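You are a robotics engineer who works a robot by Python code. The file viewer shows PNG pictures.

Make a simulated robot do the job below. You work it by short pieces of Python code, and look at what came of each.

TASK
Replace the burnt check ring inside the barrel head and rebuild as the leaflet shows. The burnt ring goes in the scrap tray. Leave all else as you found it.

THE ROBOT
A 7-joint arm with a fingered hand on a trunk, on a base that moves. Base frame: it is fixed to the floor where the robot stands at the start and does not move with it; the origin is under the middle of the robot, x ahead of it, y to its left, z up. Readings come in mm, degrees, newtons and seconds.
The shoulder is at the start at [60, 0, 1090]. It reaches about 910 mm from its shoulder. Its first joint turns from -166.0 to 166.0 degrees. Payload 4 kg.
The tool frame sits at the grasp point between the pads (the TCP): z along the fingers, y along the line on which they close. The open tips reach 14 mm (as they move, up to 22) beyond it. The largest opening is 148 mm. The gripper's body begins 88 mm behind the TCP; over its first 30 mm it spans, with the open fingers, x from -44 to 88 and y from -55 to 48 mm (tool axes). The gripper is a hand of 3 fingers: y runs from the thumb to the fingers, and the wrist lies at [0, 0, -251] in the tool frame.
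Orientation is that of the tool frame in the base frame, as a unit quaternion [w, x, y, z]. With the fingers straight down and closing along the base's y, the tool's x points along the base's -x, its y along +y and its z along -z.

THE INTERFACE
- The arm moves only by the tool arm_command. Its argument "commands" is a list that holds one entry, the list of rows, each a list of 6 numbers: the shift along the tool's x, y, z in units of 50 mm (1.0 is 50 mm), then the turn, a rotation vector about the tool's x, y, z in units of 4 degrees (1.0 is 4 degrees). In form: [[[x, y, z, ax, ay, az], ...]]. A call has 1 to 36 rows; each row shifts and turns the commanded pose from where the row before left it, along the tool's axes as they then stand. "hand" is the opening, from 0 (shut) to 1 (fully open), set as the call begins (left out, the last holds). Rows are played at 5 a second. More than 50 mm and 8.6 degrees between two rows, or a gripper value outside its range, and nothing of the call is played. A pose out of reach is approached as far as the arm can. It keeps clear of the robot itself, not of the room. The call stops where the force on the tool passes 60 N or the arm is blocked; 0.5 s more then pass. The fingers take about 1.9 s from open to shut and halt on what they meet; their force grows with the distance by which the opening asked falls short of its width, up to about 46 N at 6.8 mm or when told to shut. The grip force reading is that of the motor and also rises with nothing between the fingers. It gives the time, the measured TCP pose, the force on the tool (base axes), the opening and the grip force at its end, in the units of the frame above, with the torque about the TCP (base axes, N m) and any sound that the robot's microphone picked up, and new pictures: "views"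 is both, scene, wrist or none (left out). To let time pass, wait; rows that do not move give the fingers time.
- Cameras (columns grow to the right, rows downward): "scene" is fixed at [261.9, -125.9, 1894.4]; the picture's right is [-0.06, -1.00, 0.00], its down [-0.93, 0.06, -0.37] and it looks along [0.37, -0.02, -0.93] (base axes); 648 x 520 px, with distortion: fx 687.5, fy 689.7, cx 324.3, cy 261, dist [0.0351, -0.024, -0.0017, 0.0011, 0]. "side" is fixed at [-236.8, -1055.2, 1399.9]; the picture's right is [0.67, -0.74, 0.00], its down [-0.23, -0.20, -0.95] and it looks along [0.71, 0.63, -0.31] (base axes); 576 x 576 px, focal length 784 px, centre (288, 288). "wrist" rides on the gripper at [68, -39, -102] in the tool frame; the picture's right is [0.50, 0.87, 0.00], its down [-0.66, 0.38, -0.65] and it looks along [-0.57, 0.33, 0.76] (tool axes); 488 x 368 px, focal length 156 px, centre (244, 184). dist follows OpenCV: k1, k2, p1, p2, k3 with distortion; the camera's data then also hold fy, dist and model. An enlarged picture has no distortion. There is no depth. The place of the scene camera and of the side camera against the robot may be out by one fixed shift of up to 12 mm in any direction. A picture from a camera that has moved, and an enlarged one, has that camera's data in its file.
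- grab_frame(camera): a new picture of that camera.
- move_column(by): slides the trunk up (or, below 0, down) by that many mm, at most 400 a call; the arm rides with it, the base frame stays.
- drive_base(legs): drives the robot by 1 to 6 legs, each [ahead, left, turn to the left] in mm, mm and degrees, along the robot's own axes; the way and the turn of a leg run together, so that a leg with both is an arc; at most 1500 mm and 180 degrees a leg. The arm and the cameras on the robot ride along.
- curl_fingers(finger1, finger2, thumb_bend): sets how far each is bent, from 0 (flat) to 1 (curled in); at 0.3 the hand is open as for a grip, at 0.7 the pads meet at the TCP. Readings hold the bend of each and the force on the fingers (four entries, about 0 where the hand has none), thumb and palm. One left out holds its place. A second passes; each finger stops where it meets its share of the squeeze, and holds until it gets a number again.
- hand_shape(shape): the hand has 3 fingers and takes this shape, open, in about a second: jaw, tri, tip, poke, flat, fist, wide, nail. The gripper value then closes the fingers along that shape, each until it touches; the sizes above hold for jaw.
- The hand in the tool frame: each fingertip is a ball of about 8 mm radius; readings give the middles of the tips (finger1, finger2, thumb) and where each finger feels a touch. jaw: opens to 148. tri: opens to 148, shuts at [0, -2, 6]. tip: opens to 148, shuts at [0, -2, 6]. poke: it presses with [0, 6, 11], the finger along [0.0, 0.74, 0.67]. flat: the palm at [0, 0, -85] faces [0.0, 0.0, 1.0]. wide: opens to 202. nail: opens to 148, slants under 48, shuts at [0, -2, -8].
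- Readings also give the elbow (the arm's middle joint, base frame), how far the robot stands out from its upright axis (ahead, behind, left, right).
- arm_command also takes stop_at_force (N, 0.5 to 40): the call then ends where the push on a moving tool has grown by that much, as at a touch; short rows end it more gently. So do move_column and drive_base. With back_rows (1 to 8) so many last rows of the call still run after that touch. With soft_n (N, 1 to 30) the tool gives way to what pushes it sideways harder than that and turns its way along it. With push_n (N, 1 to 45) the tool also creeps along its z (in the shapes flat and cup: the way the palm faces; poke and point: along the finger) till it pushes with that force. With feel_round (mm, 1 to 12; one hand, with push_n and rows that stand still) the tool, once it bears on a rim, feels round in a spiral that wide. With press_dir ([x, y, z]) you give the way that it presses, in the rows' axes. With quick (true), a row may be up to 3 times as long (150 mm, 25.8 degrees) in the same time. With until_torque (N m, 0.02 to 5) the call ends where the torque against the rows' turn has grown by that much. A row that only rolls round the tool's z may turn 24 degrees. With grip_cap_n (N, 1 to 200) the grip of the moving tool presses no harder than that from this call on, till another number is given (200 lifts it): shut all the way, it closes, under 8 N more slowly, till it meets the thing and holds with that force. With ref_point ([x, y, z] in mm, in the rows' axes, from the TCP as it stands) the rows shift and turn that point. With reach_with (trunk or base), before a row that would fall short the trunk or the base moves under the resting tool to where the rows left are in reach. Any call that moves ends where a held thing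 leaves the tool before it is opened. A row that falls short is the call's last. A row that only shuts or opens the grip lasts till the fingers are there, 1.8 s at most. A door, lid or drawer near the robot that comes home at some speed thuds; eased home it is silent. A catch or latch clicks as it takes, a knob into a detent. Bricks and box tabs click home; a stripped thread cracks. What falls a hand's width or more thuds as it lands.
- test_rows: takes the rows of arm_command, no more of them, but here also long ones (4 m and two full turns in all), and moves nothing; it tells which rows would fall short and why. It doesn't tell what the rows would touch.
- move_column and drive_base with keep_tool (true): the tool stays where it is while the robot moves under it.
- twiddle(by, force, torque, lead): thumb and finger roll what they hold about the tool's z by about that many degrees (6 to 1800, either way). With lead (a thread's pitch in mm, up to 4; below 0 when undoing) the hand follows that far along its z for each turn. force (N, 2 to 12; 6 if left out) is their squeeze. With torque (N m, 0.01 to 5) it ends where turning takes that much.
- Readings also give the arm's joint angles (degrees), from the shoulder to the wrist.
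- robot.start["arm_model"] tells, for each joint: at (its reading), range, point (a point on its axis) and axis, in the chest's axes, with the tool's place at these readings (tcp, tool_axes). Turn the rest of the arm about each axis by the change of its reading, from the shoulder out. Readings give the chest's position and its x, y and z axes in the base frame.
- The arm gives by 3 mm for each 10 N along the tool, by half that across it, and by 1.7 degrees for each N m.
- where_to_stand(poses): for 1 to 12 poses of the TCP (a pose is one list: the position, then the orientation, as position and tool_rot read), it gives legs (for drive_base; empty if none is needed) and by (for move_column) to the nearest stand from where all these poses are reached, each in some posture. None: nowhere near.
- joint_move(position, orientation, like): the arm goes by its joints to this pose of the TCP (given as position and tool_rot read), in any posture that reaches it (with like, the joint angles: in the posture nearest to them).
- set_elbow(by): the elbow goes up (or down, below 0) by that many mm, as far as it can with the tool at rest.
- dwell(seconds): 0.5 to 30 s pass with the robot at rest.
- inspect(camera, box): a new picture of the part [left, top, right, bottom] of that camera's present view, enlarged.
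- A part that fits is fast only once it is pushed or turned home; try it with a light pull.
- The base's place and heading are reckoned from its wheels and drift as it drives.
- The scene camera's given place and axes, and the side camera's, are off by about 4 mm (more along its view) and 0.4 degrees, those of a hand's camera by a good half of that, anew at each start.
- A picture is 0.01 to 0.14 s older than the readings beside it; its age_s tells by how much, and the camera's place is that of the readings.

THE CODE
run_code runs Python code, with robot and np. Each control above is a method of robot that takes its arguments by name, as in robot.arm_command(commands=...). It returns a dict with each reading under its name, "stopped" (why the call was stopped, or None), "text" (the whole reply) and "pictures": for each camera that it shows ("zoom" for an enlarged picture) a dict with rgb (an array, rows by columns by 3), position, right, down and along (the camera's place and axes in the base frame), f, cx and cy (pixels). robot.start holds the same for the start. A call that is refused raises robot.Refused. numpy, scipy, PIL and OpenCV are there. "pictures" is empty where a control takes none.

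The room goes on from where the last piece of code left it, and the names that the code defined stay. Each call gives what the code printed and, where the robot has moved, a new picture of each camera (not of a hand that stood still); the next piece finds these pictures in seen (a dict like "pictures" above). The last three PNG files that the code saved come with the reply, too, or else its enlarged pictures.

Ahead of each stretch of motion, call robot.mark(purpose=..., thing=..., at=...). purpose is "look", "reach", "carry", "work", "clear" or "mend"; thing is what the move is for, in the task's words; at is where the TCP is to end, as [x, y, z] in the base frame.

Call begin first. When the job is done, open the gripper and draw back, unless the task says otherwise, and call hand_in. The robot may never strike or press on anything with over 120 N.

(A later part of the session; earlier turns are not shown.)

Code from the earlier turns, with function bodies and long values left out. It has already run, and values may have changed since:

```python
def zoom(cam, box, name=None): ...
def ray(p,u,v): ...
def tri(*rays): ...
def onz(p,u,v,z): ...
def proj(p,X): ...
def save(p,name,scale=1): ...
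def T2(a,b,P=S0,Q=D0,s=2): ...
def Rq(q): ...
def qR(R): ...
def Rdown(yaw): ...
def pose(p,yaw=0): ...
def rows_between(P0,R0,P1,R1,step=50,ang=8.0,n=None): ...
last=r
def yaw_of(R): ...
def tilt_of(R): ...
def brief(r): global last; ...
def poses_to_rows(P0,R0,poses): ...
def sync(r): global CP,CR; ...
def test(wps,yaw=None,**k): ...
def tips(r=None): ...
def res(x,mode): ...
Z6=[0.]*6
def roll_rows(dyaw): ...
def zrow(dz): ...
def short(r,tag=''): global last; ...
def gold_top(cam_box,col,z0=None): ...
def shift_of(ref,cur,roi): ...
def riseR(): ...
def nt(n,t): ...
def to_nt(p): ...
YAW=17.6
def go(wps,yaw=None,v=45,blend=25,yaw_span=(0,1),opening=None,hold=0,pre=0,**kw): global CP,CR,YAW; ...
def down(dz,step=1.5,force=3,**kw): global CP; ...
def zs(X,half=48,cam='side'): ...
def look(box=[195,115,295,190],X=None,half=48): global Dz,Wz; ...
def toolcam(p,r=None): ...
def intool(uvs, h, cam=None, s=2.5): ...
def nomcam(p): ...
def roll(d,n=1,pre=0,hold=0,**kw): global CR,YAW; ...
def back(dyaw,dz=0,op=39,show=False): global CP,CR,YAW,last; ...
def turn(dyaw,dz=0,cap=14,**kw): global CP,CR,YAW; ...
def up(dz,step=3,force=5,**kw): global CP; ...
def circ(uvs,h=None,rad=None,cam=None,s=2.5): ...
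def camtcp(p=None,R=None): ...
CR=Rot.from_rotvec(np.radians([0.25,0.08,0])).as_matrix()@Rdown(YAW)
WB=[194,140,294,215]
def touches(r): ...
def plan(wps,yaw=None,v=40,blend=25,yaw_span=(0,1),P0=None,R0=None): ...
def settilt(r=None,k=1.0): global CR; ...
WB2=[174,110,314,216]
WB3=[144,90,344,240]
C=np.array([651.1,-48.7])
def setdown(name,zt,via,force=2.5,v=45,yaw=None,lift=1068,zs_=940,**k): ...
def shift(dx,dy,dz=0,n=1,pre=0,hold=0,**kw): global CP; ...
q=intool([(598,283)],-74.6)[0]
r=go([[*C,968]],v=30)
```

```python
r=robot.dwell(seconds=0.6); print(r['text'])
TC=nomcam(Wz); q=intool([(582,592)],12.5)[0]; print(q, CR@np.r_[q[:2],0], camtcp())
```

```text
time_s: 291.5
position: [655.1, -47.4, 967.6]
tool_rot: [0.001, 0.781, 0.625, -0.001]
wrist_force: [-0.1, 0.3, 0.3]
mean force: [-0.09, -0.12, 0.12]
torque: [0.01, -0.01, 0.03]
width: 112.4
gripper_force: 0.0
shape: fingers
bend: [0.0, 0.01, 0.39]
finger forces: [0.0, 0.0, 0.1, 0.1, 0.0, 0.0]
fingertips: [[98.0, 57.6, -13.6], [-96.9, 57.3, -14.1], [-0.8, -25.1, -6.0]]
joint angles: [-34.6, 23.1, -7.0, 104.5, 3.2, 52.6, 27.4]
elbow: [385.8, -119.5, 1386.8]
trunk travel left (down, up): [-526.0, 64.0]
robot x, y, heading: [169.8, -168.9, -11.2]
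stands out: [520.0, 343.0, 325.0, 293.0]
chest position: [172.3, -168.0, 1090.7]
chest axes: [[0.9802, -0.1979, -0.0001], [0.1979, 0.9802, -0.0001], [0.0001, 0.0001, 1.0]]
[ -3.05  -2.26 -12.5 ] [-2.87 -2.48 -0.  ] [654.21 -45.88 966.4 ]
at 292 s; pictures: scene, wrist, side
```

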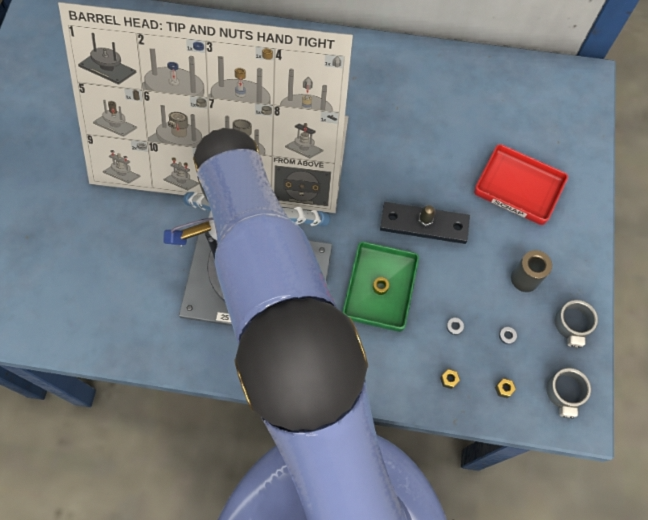

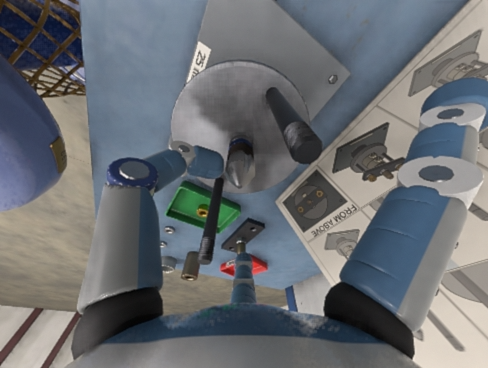

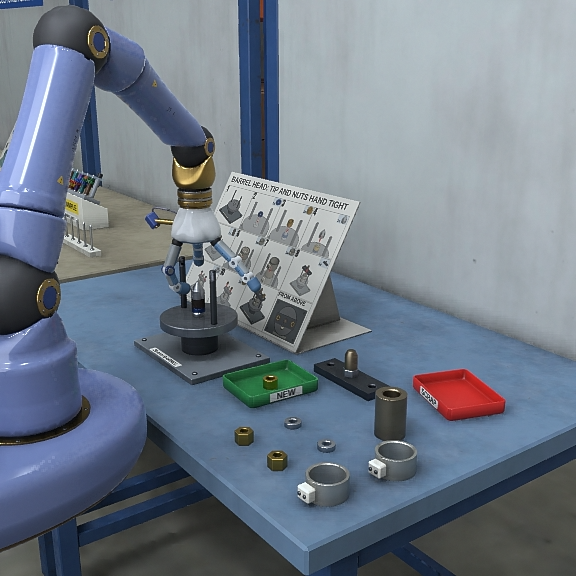

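```python
r=robot.hand_shape(shape='tip'); short(r)
CP=np.array([654.0,-47.0,967.7])
r=go([[*C,963.5]],-102.6-11,opening=36,hold=5); print(r['fingertips'])
look(WB,X=[*C,975]); TC=nomcam(Wz)
```

```text
t 292.4 [655.1 -47.4 967.5] yaw -102.7 F [-0.1, 0.2, 0.4] T [-0.01, -0.03, 0.0] w 147.9 gf 0.0 ff [0.0, 0.1, 0.1, 0.1, 0.0, 0.0]  
t 294.3 pos [651.  -50.3 963.1] yaw -113.6 tilt [-0.03  0.25] F [-0.6, -0.6, 0.2] T [0.02, -0.01, 0.0] w 52.0 gf 0.0 ff [0.0, 0.0, 0.1, 0.1, 0.0, 0.0] stop None
   > mean force: [-0.05, 0.03, -0.08]
   > joints allow a turn about the tool's z of: [180.0, -260.0]
   meas-cmd [-0.1 -1.6 -0.4] joints [-35.8, 22.9, -9.0, 105.8, 4.7, 51.5, 36.8]
[[25.5, 14.8, 6.2], [-26.1, 14.8, 6.4], [0.1, -40.6, 6.0]]
at 295 s; pictures: scene, wrist, side, a.png, b.png
```

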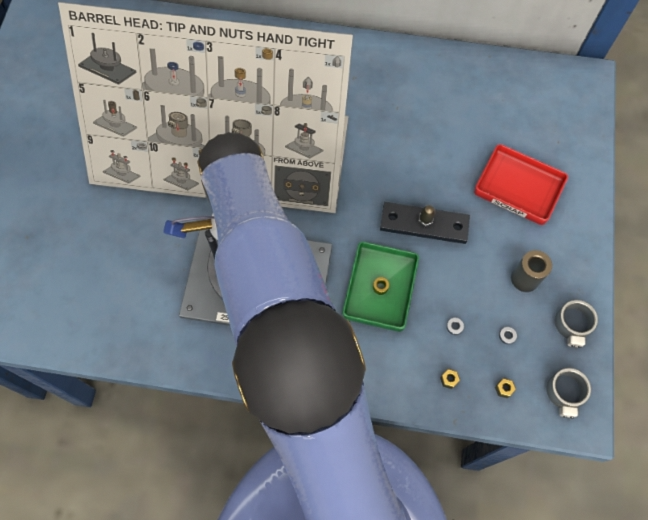

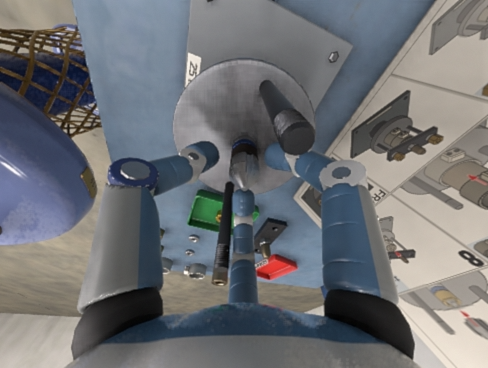

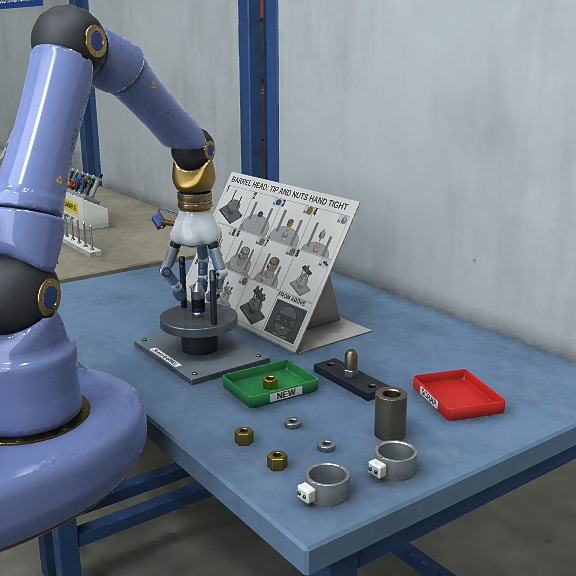

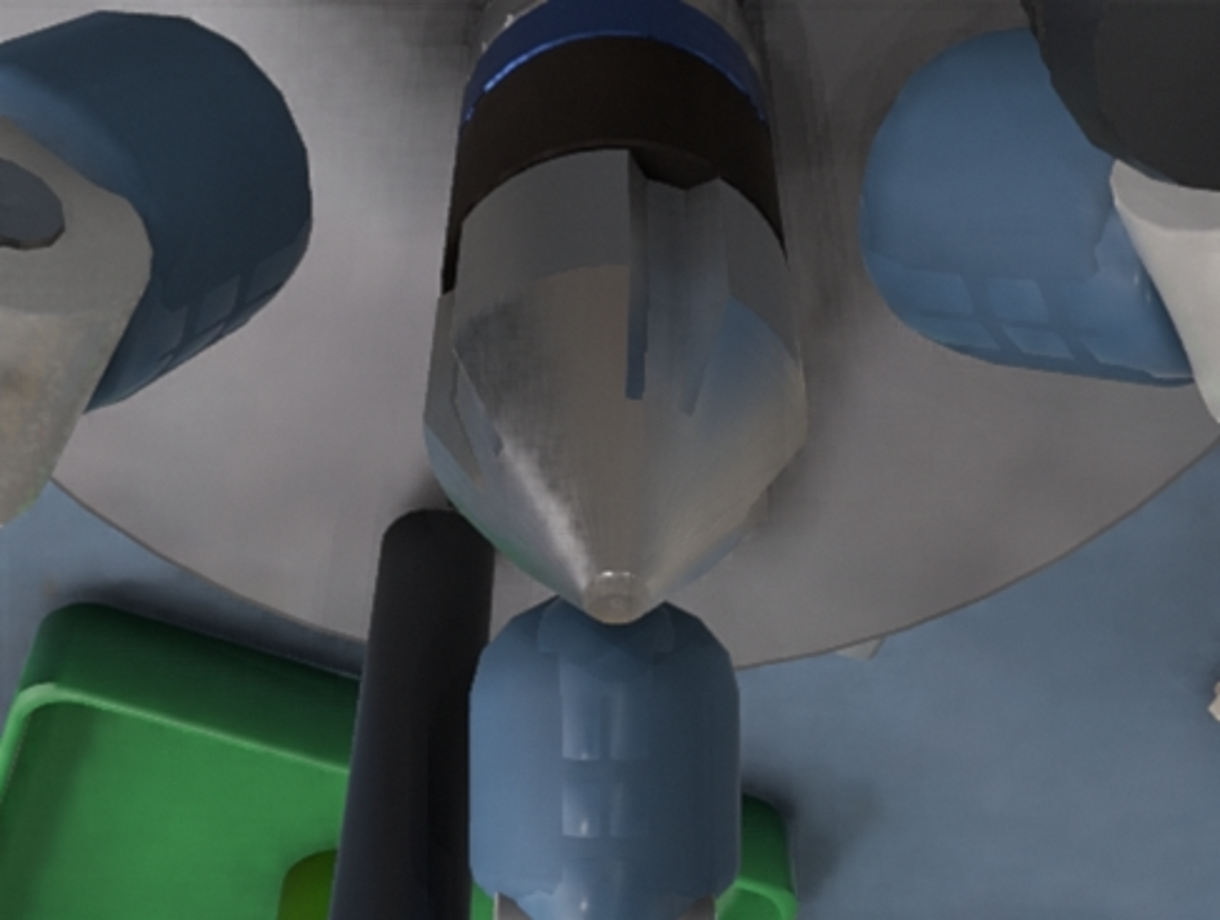

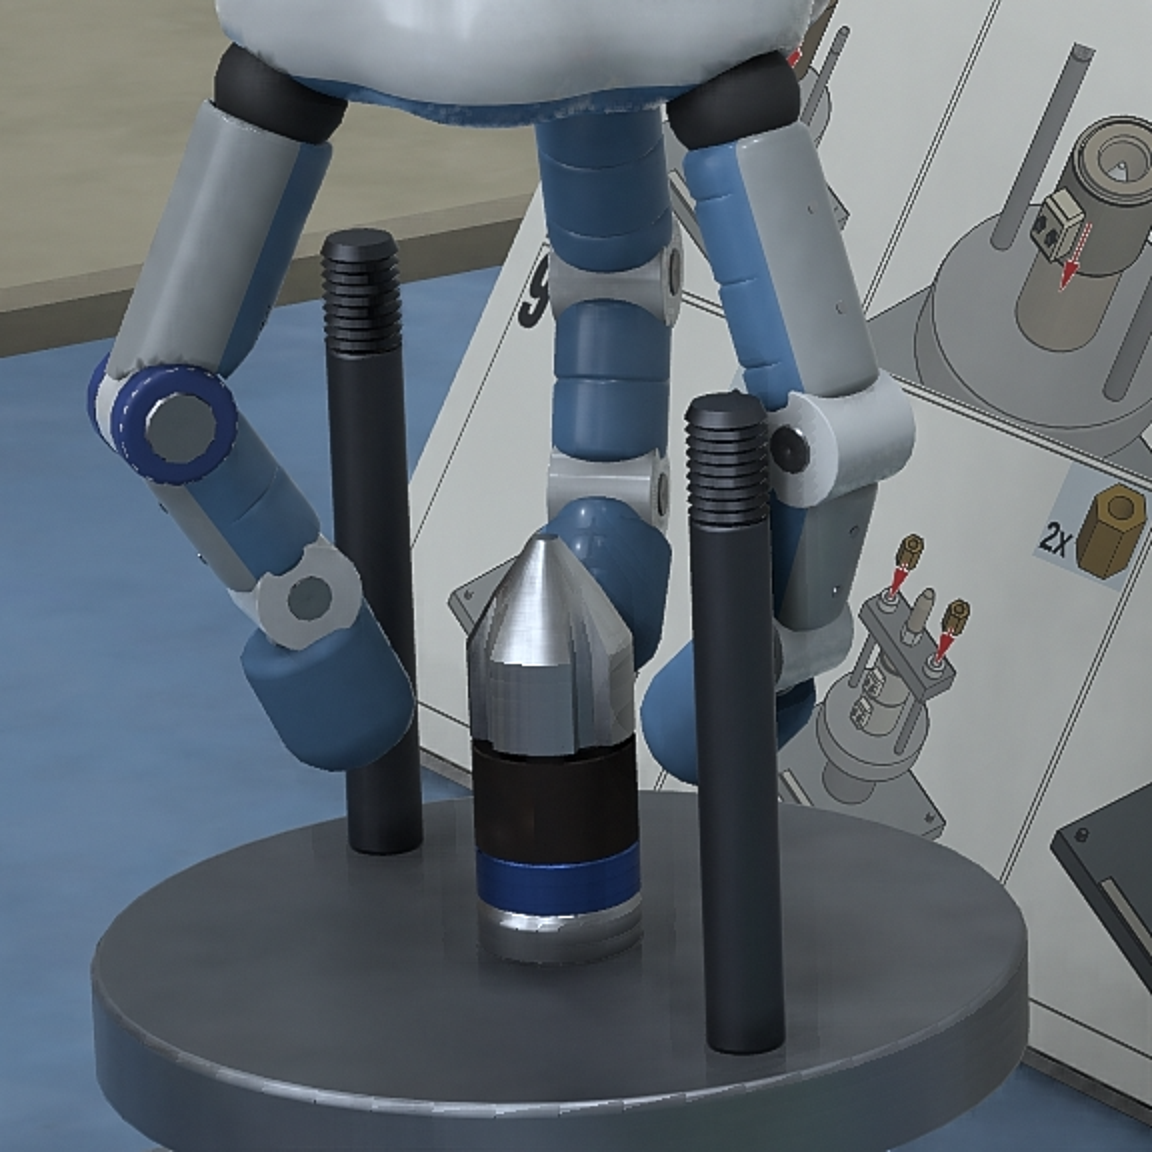

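```python
q=intool([(614,600)],16.7)[0]; o=CR@np.r_[q[:2],0]; print(q,o,camtcp())
TB=[178,268,218,308]
tref=zoom('side',TB)
robot.mark(purpose='work',thing='screw tip',at=[*C,963.5])
r=robot.arm_command(commands=[[Z6,Z6]],hand=0.1,grip_cap_n=20); brief(r)
r=roll(22,3,until_torque=0.35)
print(r['text'])
look(WB,X=[*C,975])
```

```text
[  0.05   0.28 -16.7 ] [ 0.28 -0.06  0.  ] [652.47 -49.66 963.  ]
t 295.7 pos [650.7 -48.8 962.8] yaw -113.6 tilt [-0.03  0.25] F [1.1, 1.0, 0.1] T [0.04, 0.05, -0.01] w 21.8 gf 14.4 ff [11.6, 9.7, 0.1, 0.1, 10.2, 0.0] stop None
   > mean force: [0.4, 0.37, -0.08]
   > touch: [[11.3, 5.4, 5.0], [-9.0, 4.5, 4.4], [-1.4, -11.7, 5.1]]
   > joints allow a turn about the tool's z of: [180.0, -260.0]
roll t 296.9 [649.9 -49.6 962.8] yaw -91.9 F [1.9, -0.8, 0.0] T [0.01, -0.01, -0.15] w 21.8 gf 20.3 ff [17.7, 15.4, 0.0, 0.1, 13.8, 0.0]  
time_s: 296.9
position: [649.9, -49.6, 962.8]
tool_rot: [-0.002, 0.719, 0.695, 0.001]
wrist_force: [1.9, -0.8, 0.0]
torque: [0.01, -0.01, -0.15]
width: 21.8
gripper_force: 20.3
shape: tip
bend: [0.65, 0.67, 0.64]
finger forces: [17.7, 15.4, 0.0, 0.1, 13.8, 0.0]
fingertips: [[12.8, 11.8, 5.0], [-14.3, 4.7, 5.2], [0.4, -16.3, 4.5]]
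touch: [[10.1, 9.4, 4.5], [-9.2, 3.9, 4.1], [-0.1, -10.6, 3.1]]
joint angles: [-32.1, 22.8, -4.4, 105.9, 2.5, 51.3, 16.9]
elbow: [383.0, -126.1, 1386.2]
joints allow a turn about the tool's z of: [200.0, -240.0]
trunk travel left (down, up): [-526.0, 64.0]
robot x, y, heading: [169.8, -168.9, -11.2]
stands out: [502.0, 343.0, 325.0, 293.0]
chest position: [172.8, -168.1, 1090.7]
chest axes: [[0.9802, -0.1981, -0.0005], [0.1981, 0.9802, -0.0002], [0.0005, 0.0001, 1.0]]
at 297 s; pictures: scene, wrist, side, a.png, b.png
```

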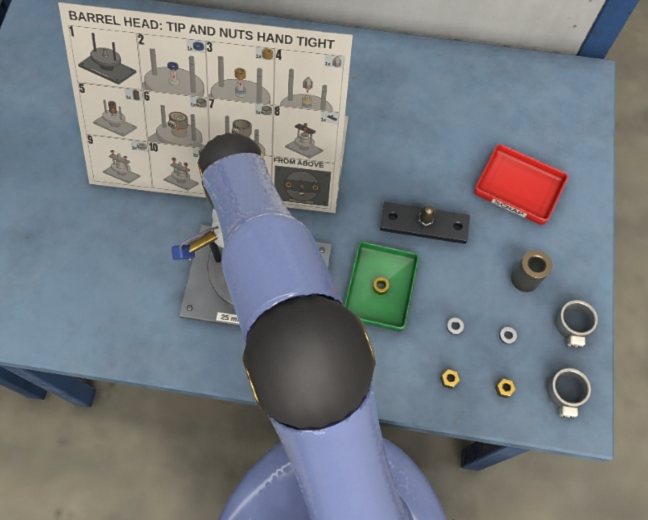

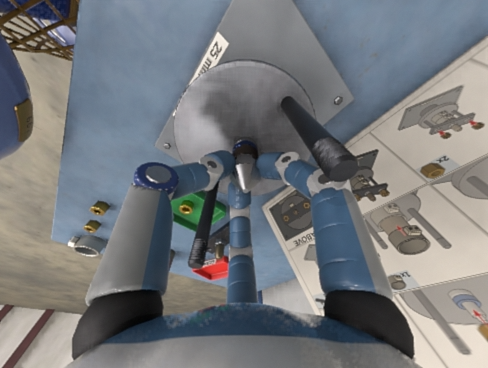

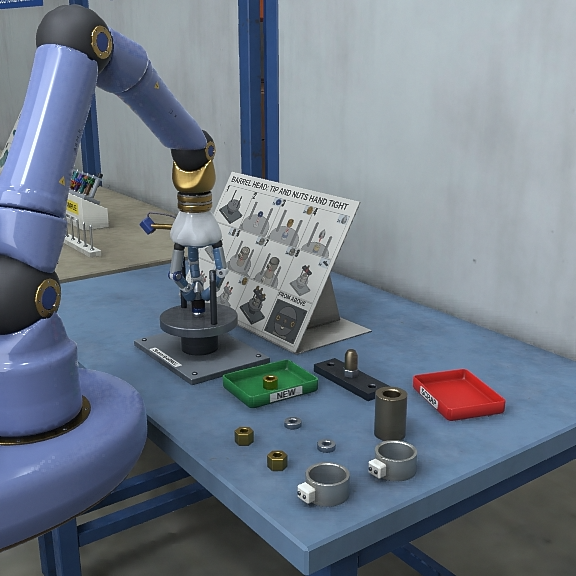

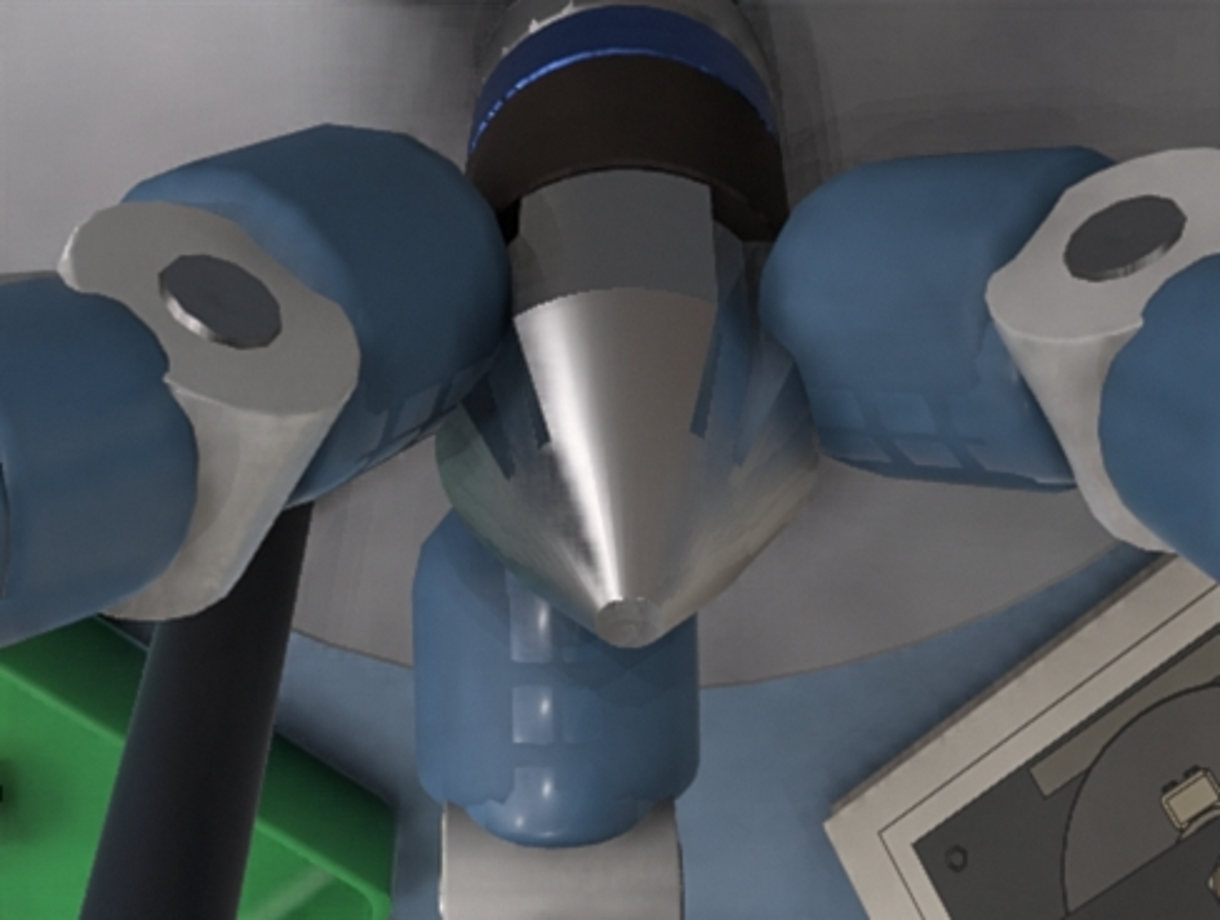

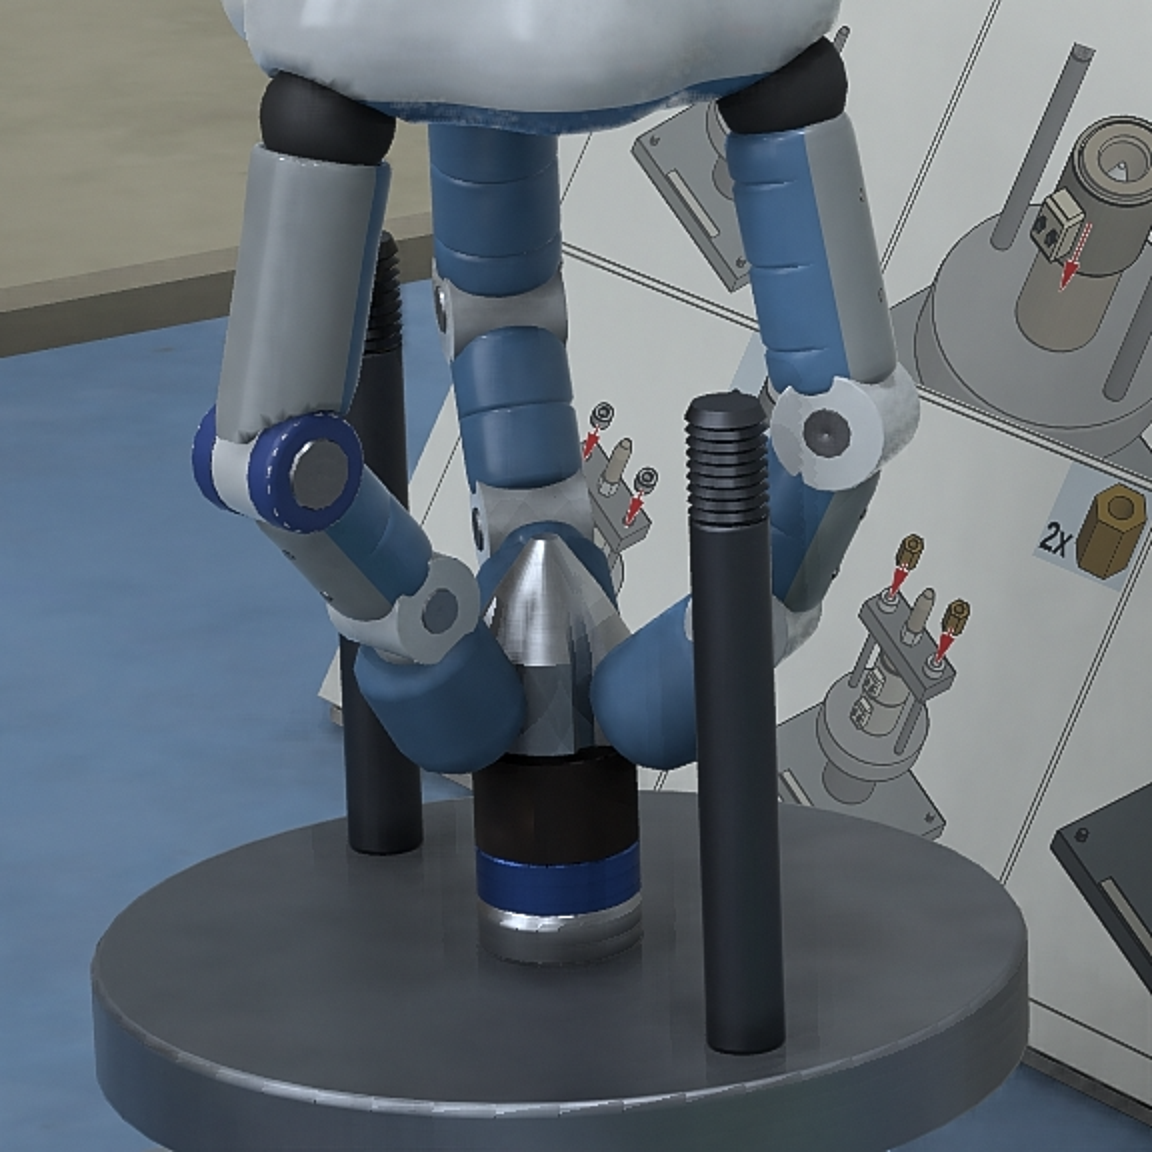

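```python
import inspect as _i
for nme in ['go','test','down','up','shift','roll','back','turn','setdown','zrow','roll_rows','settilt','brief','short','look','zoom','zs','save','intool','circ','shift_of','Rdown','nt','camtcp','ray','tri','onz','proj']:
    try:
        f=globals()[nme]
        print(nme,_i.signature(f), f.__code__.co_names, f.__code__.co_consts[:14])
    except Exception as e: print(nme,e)
print(CP,YAW)
print(last['text'])
TB=[178,268,218,308]
z=robot.inspect(camera='side',box=[168,258,228,318])
z2=robot.inspect(camera='wrist',box=[174,110,314,216])
from PIL import Image
Image.fromarray(z['pictures']['zoom']['rgb']).save('a.png')
Image.fromarray(z2['pictures']['zoom']['rgb']).save('b.png')
```

```text
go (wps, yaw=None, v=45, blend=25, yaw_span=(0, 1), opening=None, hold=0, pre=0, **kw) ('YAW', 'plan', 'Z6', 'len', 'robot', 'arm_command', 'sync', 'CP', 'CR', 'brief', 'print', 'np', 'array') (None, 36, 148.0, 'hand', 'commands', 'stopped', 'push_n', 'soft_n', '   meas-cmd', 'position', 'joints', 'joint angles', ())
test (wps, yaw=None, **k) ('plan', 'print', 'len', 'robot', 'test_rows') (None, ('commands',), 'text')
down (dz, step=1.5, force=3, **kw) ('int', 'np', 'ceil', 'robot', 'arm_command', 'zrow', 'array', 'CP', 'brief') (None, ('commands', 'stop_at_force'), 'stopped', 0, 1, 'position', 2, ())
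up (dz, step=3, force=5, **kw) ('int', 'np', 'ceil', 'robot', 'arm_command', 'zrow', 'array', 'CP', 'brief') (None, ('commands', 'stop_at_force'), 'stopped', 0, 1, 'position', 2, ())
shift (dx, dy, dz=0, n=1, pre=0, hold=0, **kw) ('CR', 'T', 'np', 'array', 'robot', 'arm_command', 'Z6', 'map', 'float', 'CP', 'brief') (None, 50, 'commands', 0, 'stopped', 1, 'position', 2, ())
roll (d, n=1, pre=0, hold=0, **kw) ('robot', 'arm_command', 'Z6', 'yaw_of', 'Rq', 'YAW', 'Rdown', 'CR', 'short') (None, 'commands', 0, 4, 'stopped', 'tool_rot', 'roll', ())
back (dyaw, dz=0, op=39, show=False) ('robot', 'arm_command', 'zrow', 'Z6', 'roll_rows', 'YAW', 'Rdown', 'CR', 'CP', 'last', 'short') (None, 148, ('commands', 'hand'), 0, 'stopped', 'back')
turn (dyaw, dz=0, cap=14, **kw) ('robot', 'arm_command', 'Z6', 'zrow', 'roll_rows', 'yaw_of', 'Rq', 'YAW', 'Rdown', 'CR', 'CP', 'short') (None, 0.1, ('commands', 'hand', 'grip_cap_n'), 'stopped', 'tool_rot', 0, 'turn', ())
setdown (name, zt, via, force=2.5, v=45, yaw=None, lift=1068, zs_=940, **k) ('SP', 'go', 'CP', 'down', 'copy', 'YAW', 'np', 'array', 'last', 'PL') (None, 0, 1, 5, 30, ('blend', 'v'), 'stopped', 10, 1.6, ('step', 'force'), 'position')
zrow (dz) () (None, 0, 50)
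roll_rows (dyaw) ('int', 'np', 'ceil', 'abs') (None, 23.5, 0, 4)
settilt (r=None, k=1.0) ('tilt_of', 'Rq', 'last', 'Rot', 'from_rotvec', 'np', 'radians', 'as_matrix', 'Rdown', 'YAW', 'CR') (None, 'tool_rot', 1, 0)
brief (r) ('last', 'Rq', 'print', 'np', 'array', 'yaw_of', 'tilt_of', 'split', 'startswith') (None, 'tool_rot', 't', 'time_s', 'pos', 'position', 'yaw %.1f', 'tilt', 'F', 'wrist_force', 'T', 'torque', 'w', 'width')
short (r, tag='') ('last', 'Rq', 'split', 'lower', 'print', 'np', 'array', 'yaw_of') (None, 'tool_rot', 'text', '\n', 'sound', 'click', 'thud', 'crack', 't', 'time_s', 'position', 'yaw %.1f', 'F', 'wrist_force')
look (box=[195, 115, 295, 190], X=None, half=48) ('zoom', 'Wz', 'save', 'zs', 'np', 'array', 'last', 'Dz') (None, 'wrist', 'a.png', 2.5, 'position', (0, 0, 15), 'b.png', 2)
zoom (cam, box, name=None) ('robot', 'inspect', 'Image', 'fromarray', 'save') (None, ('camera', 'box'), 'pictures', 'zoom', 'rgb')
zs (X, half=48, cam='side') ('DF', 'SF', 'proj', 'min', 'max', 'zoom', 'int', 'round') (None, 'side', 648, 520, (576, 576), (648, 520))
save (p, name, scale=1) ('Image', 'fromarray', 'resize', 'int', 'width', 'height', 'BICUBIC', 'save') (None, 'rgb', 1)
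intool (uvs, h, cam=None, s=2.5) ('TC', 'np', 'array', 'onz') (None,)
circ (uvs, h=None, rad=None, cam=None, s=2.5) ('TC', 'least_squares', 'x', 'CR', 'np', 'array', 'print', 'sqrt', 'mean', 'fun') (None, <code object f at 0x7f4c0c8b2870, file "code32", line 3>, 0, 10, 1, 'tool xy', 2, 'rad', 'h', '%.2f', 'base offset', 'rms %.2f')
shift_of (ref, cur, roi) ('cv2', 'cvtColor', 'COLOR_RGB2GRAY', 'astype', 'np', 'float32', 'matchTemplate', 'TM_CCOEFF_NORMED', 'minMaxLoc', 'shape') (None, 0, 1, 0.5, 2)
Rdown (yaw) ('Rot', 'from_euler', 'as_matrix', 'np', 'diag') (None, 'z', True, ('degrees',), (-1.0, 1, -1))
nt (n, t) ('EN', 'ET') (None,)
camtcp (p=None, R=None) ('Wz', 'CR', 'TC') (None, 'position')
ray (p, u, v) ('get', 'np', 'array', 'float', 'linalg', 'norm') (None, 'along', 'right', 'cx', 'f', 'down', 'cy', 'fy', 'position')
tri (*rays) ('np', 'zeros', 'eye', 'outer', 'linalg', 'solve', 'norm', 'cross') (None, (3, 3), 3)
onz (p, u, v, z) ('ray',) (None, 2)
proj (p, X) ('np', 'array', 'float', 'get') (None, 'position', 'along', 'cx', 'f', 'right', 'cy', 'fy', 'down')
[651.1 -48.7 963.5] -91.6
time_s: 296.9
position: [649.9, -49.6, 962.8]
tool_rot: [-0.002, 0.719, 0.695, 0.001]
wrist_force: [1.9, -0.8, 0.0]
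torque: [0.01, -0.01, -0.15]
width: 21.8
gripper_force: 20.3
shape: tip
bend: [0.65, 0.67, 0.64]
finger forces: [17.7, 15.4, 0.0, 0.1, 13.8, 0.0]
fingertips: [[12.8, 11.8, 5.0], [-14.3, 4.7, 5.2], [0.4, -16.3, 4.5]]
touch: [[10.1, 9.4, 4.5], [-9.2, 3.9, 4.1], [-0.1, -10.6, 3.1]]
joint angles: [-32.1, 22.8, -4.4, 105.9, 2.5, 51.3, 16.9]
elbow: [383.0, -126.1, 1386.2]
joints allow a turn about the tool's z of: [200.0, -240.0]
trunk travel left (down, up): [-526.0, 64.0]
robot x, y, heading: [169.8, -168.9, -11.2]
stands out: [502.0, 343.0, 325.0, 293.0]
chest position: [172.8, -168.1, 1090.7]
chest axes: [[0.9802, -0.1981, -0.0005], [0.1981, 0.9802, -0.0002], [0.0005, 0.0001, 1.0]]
at 297 s; pictures: a.png, b.png
```

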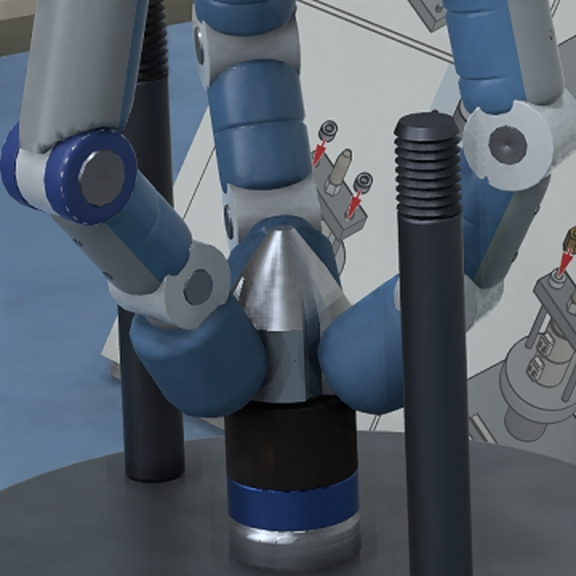

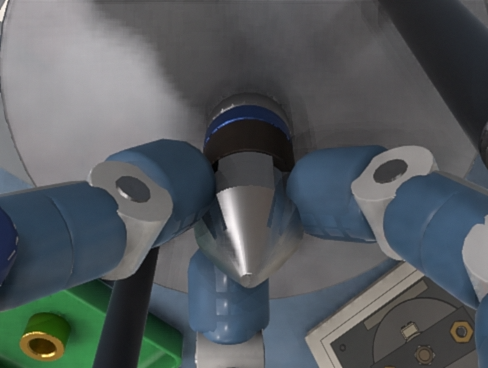

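```python
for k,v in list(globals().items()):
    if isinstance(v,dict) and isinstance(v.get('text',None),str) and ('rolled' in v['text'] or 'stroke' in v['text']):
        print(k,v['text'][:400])
robot.mark(purpose='work',thing='screw tip',at=[651.1,-48.7,963.5])
r=robot.arm_command(commands=[[Z6]*2],hand=34/148); short(r,'relax')
zA=zoom('side',TB)
turn(-22,0,cap=20,until_torque=0.35)
print(last['text'])
zB=zoom('side',TB)
im=np.hstack([zA['rgb'],zB['rgb']]); Image.fromarray(im).save('a.png')
Wz=zoom('wrist',WB2); save(Wz,'b.png',2)
```

```text
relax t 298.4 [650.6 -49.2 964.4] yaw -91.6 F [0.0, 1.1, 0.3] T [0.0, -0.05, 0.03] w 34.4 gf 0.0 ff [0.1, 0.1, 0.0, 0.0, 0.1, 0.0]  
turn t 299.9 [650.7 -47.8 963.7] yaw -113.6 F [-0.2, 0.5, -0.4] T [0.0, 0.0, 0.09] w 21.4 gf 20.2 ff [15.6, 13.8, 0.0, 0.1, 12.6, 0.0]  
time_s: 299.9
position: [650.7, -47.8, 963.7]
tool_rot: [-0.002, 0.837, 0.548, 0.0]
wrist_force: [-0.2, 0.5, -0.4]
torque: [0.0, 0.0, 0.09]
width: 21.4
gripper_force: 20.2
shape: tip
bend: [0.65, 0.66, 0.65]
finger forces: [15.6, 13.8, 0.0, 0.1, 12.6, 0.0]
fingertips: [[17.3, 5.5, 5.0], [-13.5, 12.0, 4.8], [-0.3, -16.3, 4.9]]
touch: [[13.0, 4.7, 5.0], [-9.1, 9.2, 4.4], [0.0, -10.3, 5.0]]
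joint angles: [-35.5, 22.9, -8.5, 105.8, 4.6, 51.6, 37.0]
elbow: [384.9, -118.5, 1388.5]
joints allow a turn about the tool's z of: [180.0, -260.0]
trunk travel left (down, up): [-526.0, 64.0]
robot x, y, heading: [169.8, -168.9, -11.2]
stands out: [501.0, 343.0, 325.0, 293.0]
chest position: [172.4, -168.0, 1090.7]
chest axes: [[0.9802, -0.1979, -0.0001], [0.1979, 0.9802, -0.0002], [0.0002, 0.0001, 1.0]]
at 300 s; pictures: scene, wrist, side, a.png, b.png
```

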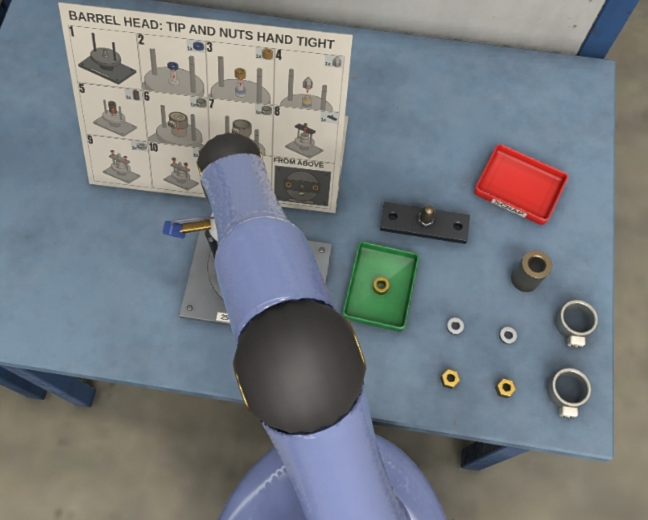

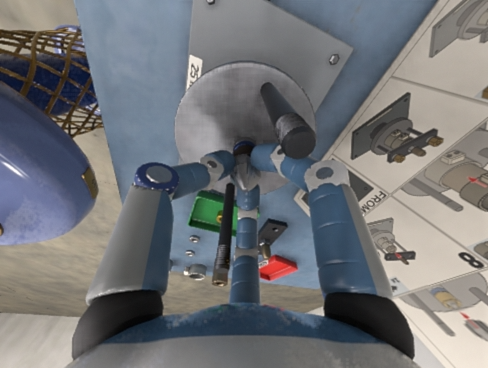

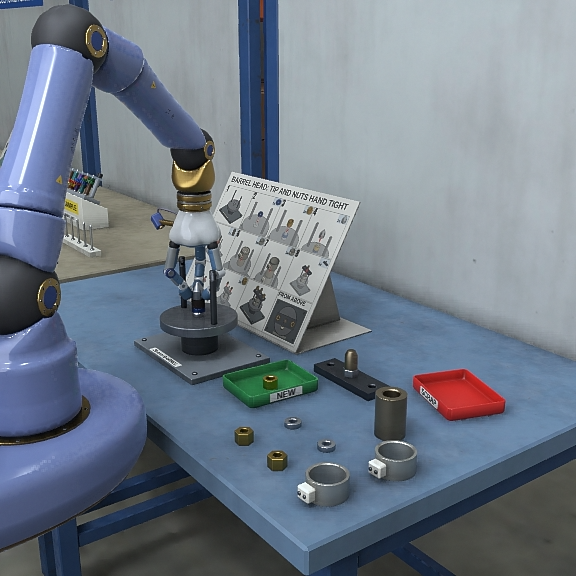

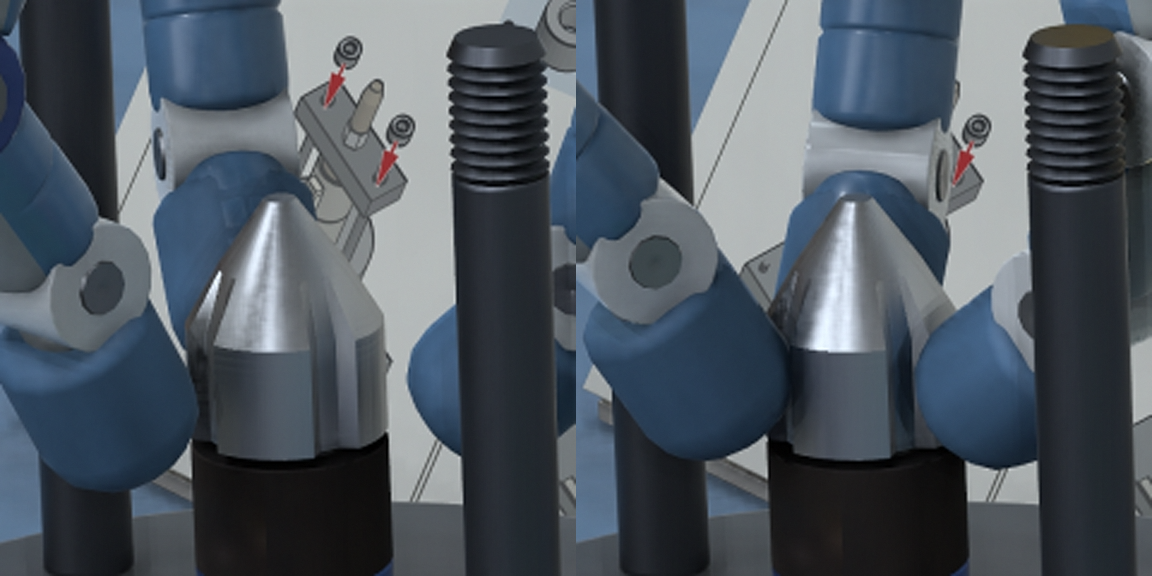

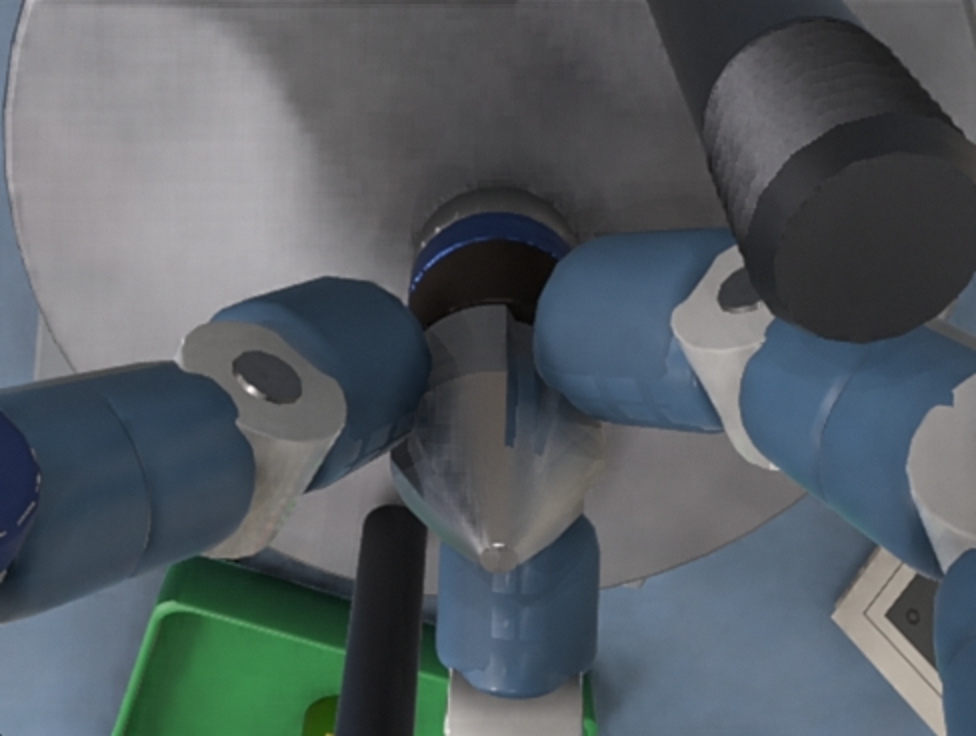

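```python
robot.mark(purpose='work',thing='screw tip',at=[651.1,-48.7,963.5])
r=robot.arm_command(commands=[[Z6]*2],hand=34/148); short(r,'relax')
r=robot.arm_command(commands=[[Z6]*3+[[0,0,0,0,0,-23/4/4]]*4+[Z6]*2],hand=0.0,grip_cap_n=46,until_torque=0.6)
short(r,'turn'); print(r['text'])
YAW=YAW+23 if not r['stopped'] else yaw_of(Rq(r['tool_rot'])); CR=Rdown(YAW); print(YAW)
zB=zoom('side',TB)
im=np.hstack([zA['rgb'],zB['rgb']]); Image.fromarray(im).save('a.png')
Wz=zoom('wrist',WB2); save(Wz,'b.png',2)
```

```text
relax t 301.2 [649.9 -48.3 964.5] yaw -113.4 F [-0.4, 0.7, 0.7] T [0.03, 0.0, 0.0] w 32.9 gf 0.1 ff [0.1, 0.1, 0.1, 0.1, 0.0, 0.0]  
turn t 303.8 [649.4 -47.9 961. ] yaw -90.5 F [-1.9, 1.1, -2.1] T [0.09, 0.05, -0.07] w 17.7 gf 46.4 ff [45.8, 40.7, 0.1, 0.1, 44.5, 0.0]  
time_s: 303.8
position: [649.4, -47.9, 961.0]
tool_rot: [-0.004, 0.71, 0.704, 0.0]
wrist_force: [-1.9, 1.1, -2.1]
mean force: [-2.35, 2.04, -1.45]
torque: [0.09, 0.05, -0.07]
width: 17.7
gripper_force: 46.4
shape: tip
bend: [0.66, 0.67, 0.66]
finger forces: [45.8, 40.7, 0.1, 0.1, 44.5, 0.0]
fingertips: [[11.1, 13.0, 5.1], [-15.3, 2.9, 5.2], [0.2, -14.2, 4.5]]
touch: [[9.5, 10.1, 3.1], [-10.6, 3.1, 3.9], [0.9, -10.3, 4.1]]
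joint angles: [-31.6, 23.0, -3.6, 106.0, 2.3, 51.3, 15.9]
elbow: [387.9, -125.6, 1385.0]
joints allow a turn about the tool's z of: [200.0, -240.0]
trunk travel left (down, up): [-526.0, 64.0]
robot x, y, heading: [169.8, -168.9, -11.2]
stands out: [501.0, 343.0, 326.0, 293.0]
chest position: [172.5, -167.8, 1090.7]
chest axes: [[0.9802, -0.1981, -0.0002], [0.1981, 0.9802, -0.0004], [0.0003, 0.0004, 1.0]]
-90.6
at 304 s; pictures: scene, wrist, side, a.png, b.png
```

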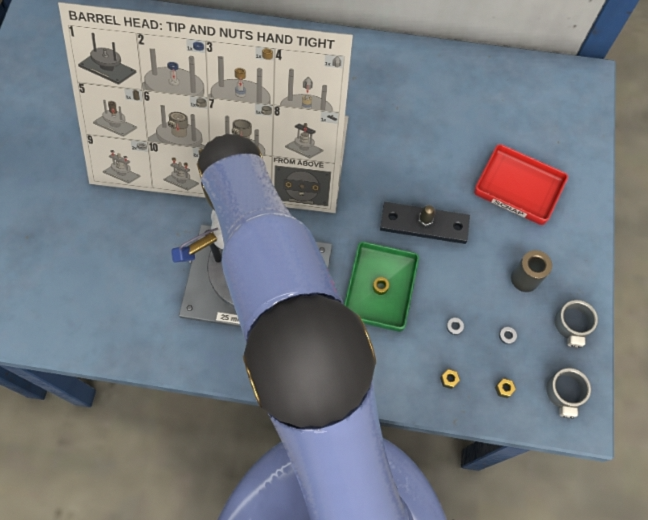

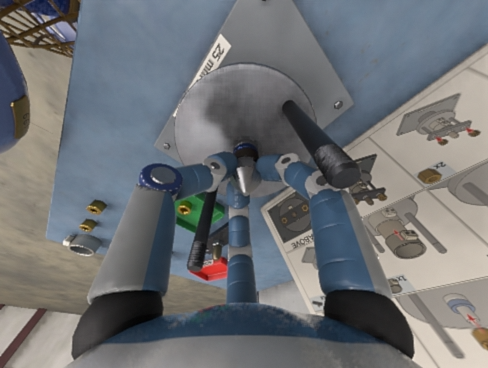

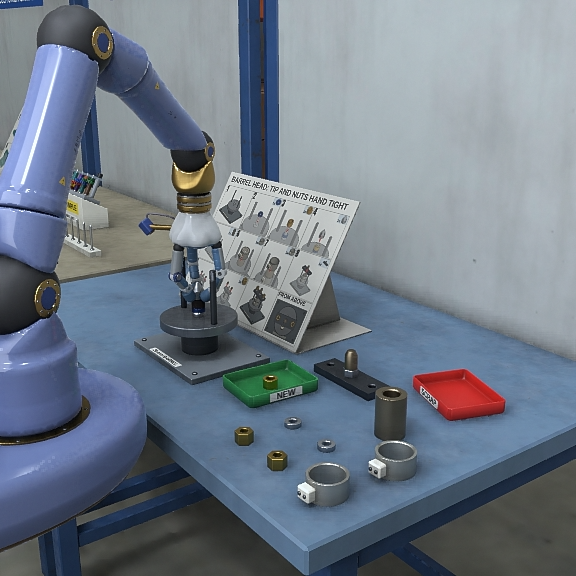

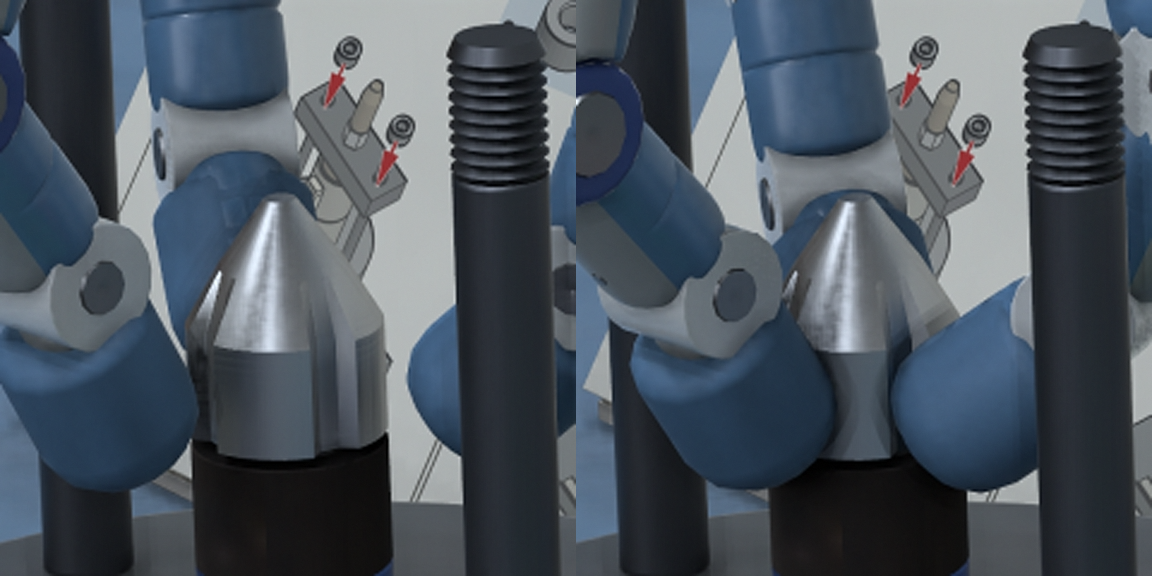

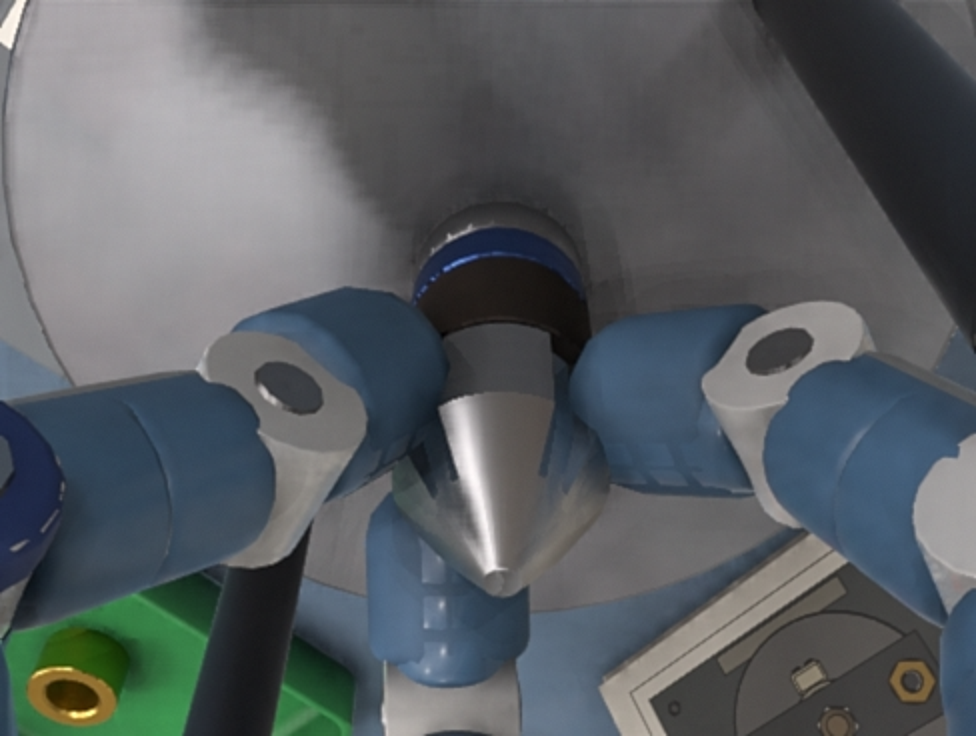

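```python
robot.mark(purpose='work',thing='screw tip',at=[651.1,-48.7,963.5])
def fang(r):
    f=np.array(r['fingertips']); return np.round(np.degrees(np.arctan2(f[:,1],f[:,0])),1)
print([k for k in last.keys()])
r=robot.arm_command(commands=[[Z6]*2],hand=34/148); short(r,'relax')
turn(-23,0,cap=20); print(fang(last))
r=robot.arm_command(commands=[[Z6]*4],hand=0.0,grip_cap_n=46); short(r,'squeeze'); print(fang(r))
zB=zoom('side',TB)
roll(8,n=2,hold=2,until_torque=0.7); print(fang(last))
zC=zoom('side',TB)
im=np.hstack([zA['rgb'],zB['rgb'],zC['rgb']]); Image.fromarray(im).save('a.png')
```

```text
['stopped', 'text', 'time_s', 'position', 'tool_rot', 'wrist_force', 'mean force', 'torque', 'width', 'gripper_force', 'shape', 'bend', 'finger forces', 'fingertips', 'touch', 'joint angles', 'elbow', "joints allow a turn about the tool's z of", 'trunk travel left (down, up)', 'robot x, y, heading', 'stands out', 'chest position', 'chest axes', 'pictures']
relax t 305.2 [650.9 -49.  962.5] yaw -90.4 F [-0.1, 1.2, -0.7] T [-0.01, 0.0, 0.01] w 34.9 gf 0.0 ff [0.0, 0.0, 0.0, 0.1, 0.1, 0.0]  
turn t 307.3 [649.2 -48.6 963.1] yaw -113.4 F [-0.8, -0.4, -3.0] T [0.01, 0.0, 0.2] w 21.3 gf 19.8 ff [17.4, 17.2, 0.1, 0.0, 15.8, 0.1]  
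[ 18.2 137.7 -89.3]
squeeze t 308.2 [648.9 -48.5 962.4] yaw -113.4 F [-3.3, 3.0, -3.8] T [0.0, 0.0, 0.23] w 21.7 gf 46.1 ff [39.6, 40.0, 0.0, 0.1, 41.1, 0.0]  
[ 14.3 144.6 -89.2]
roll t 309.1 [650.6 -46.7 961.9] yaw -105.5 F [-3.0, 6.3, -4.1] T [0.05, 0.1, 0.21] w 21.7 gf 45.9 ff [40.1, 44.5, 0.0, 0.1, 42.9, 0.1]  
[ 29.3 155.3 -90.4]
at 309 s; pictures: scene, wrist, side, a.png
```

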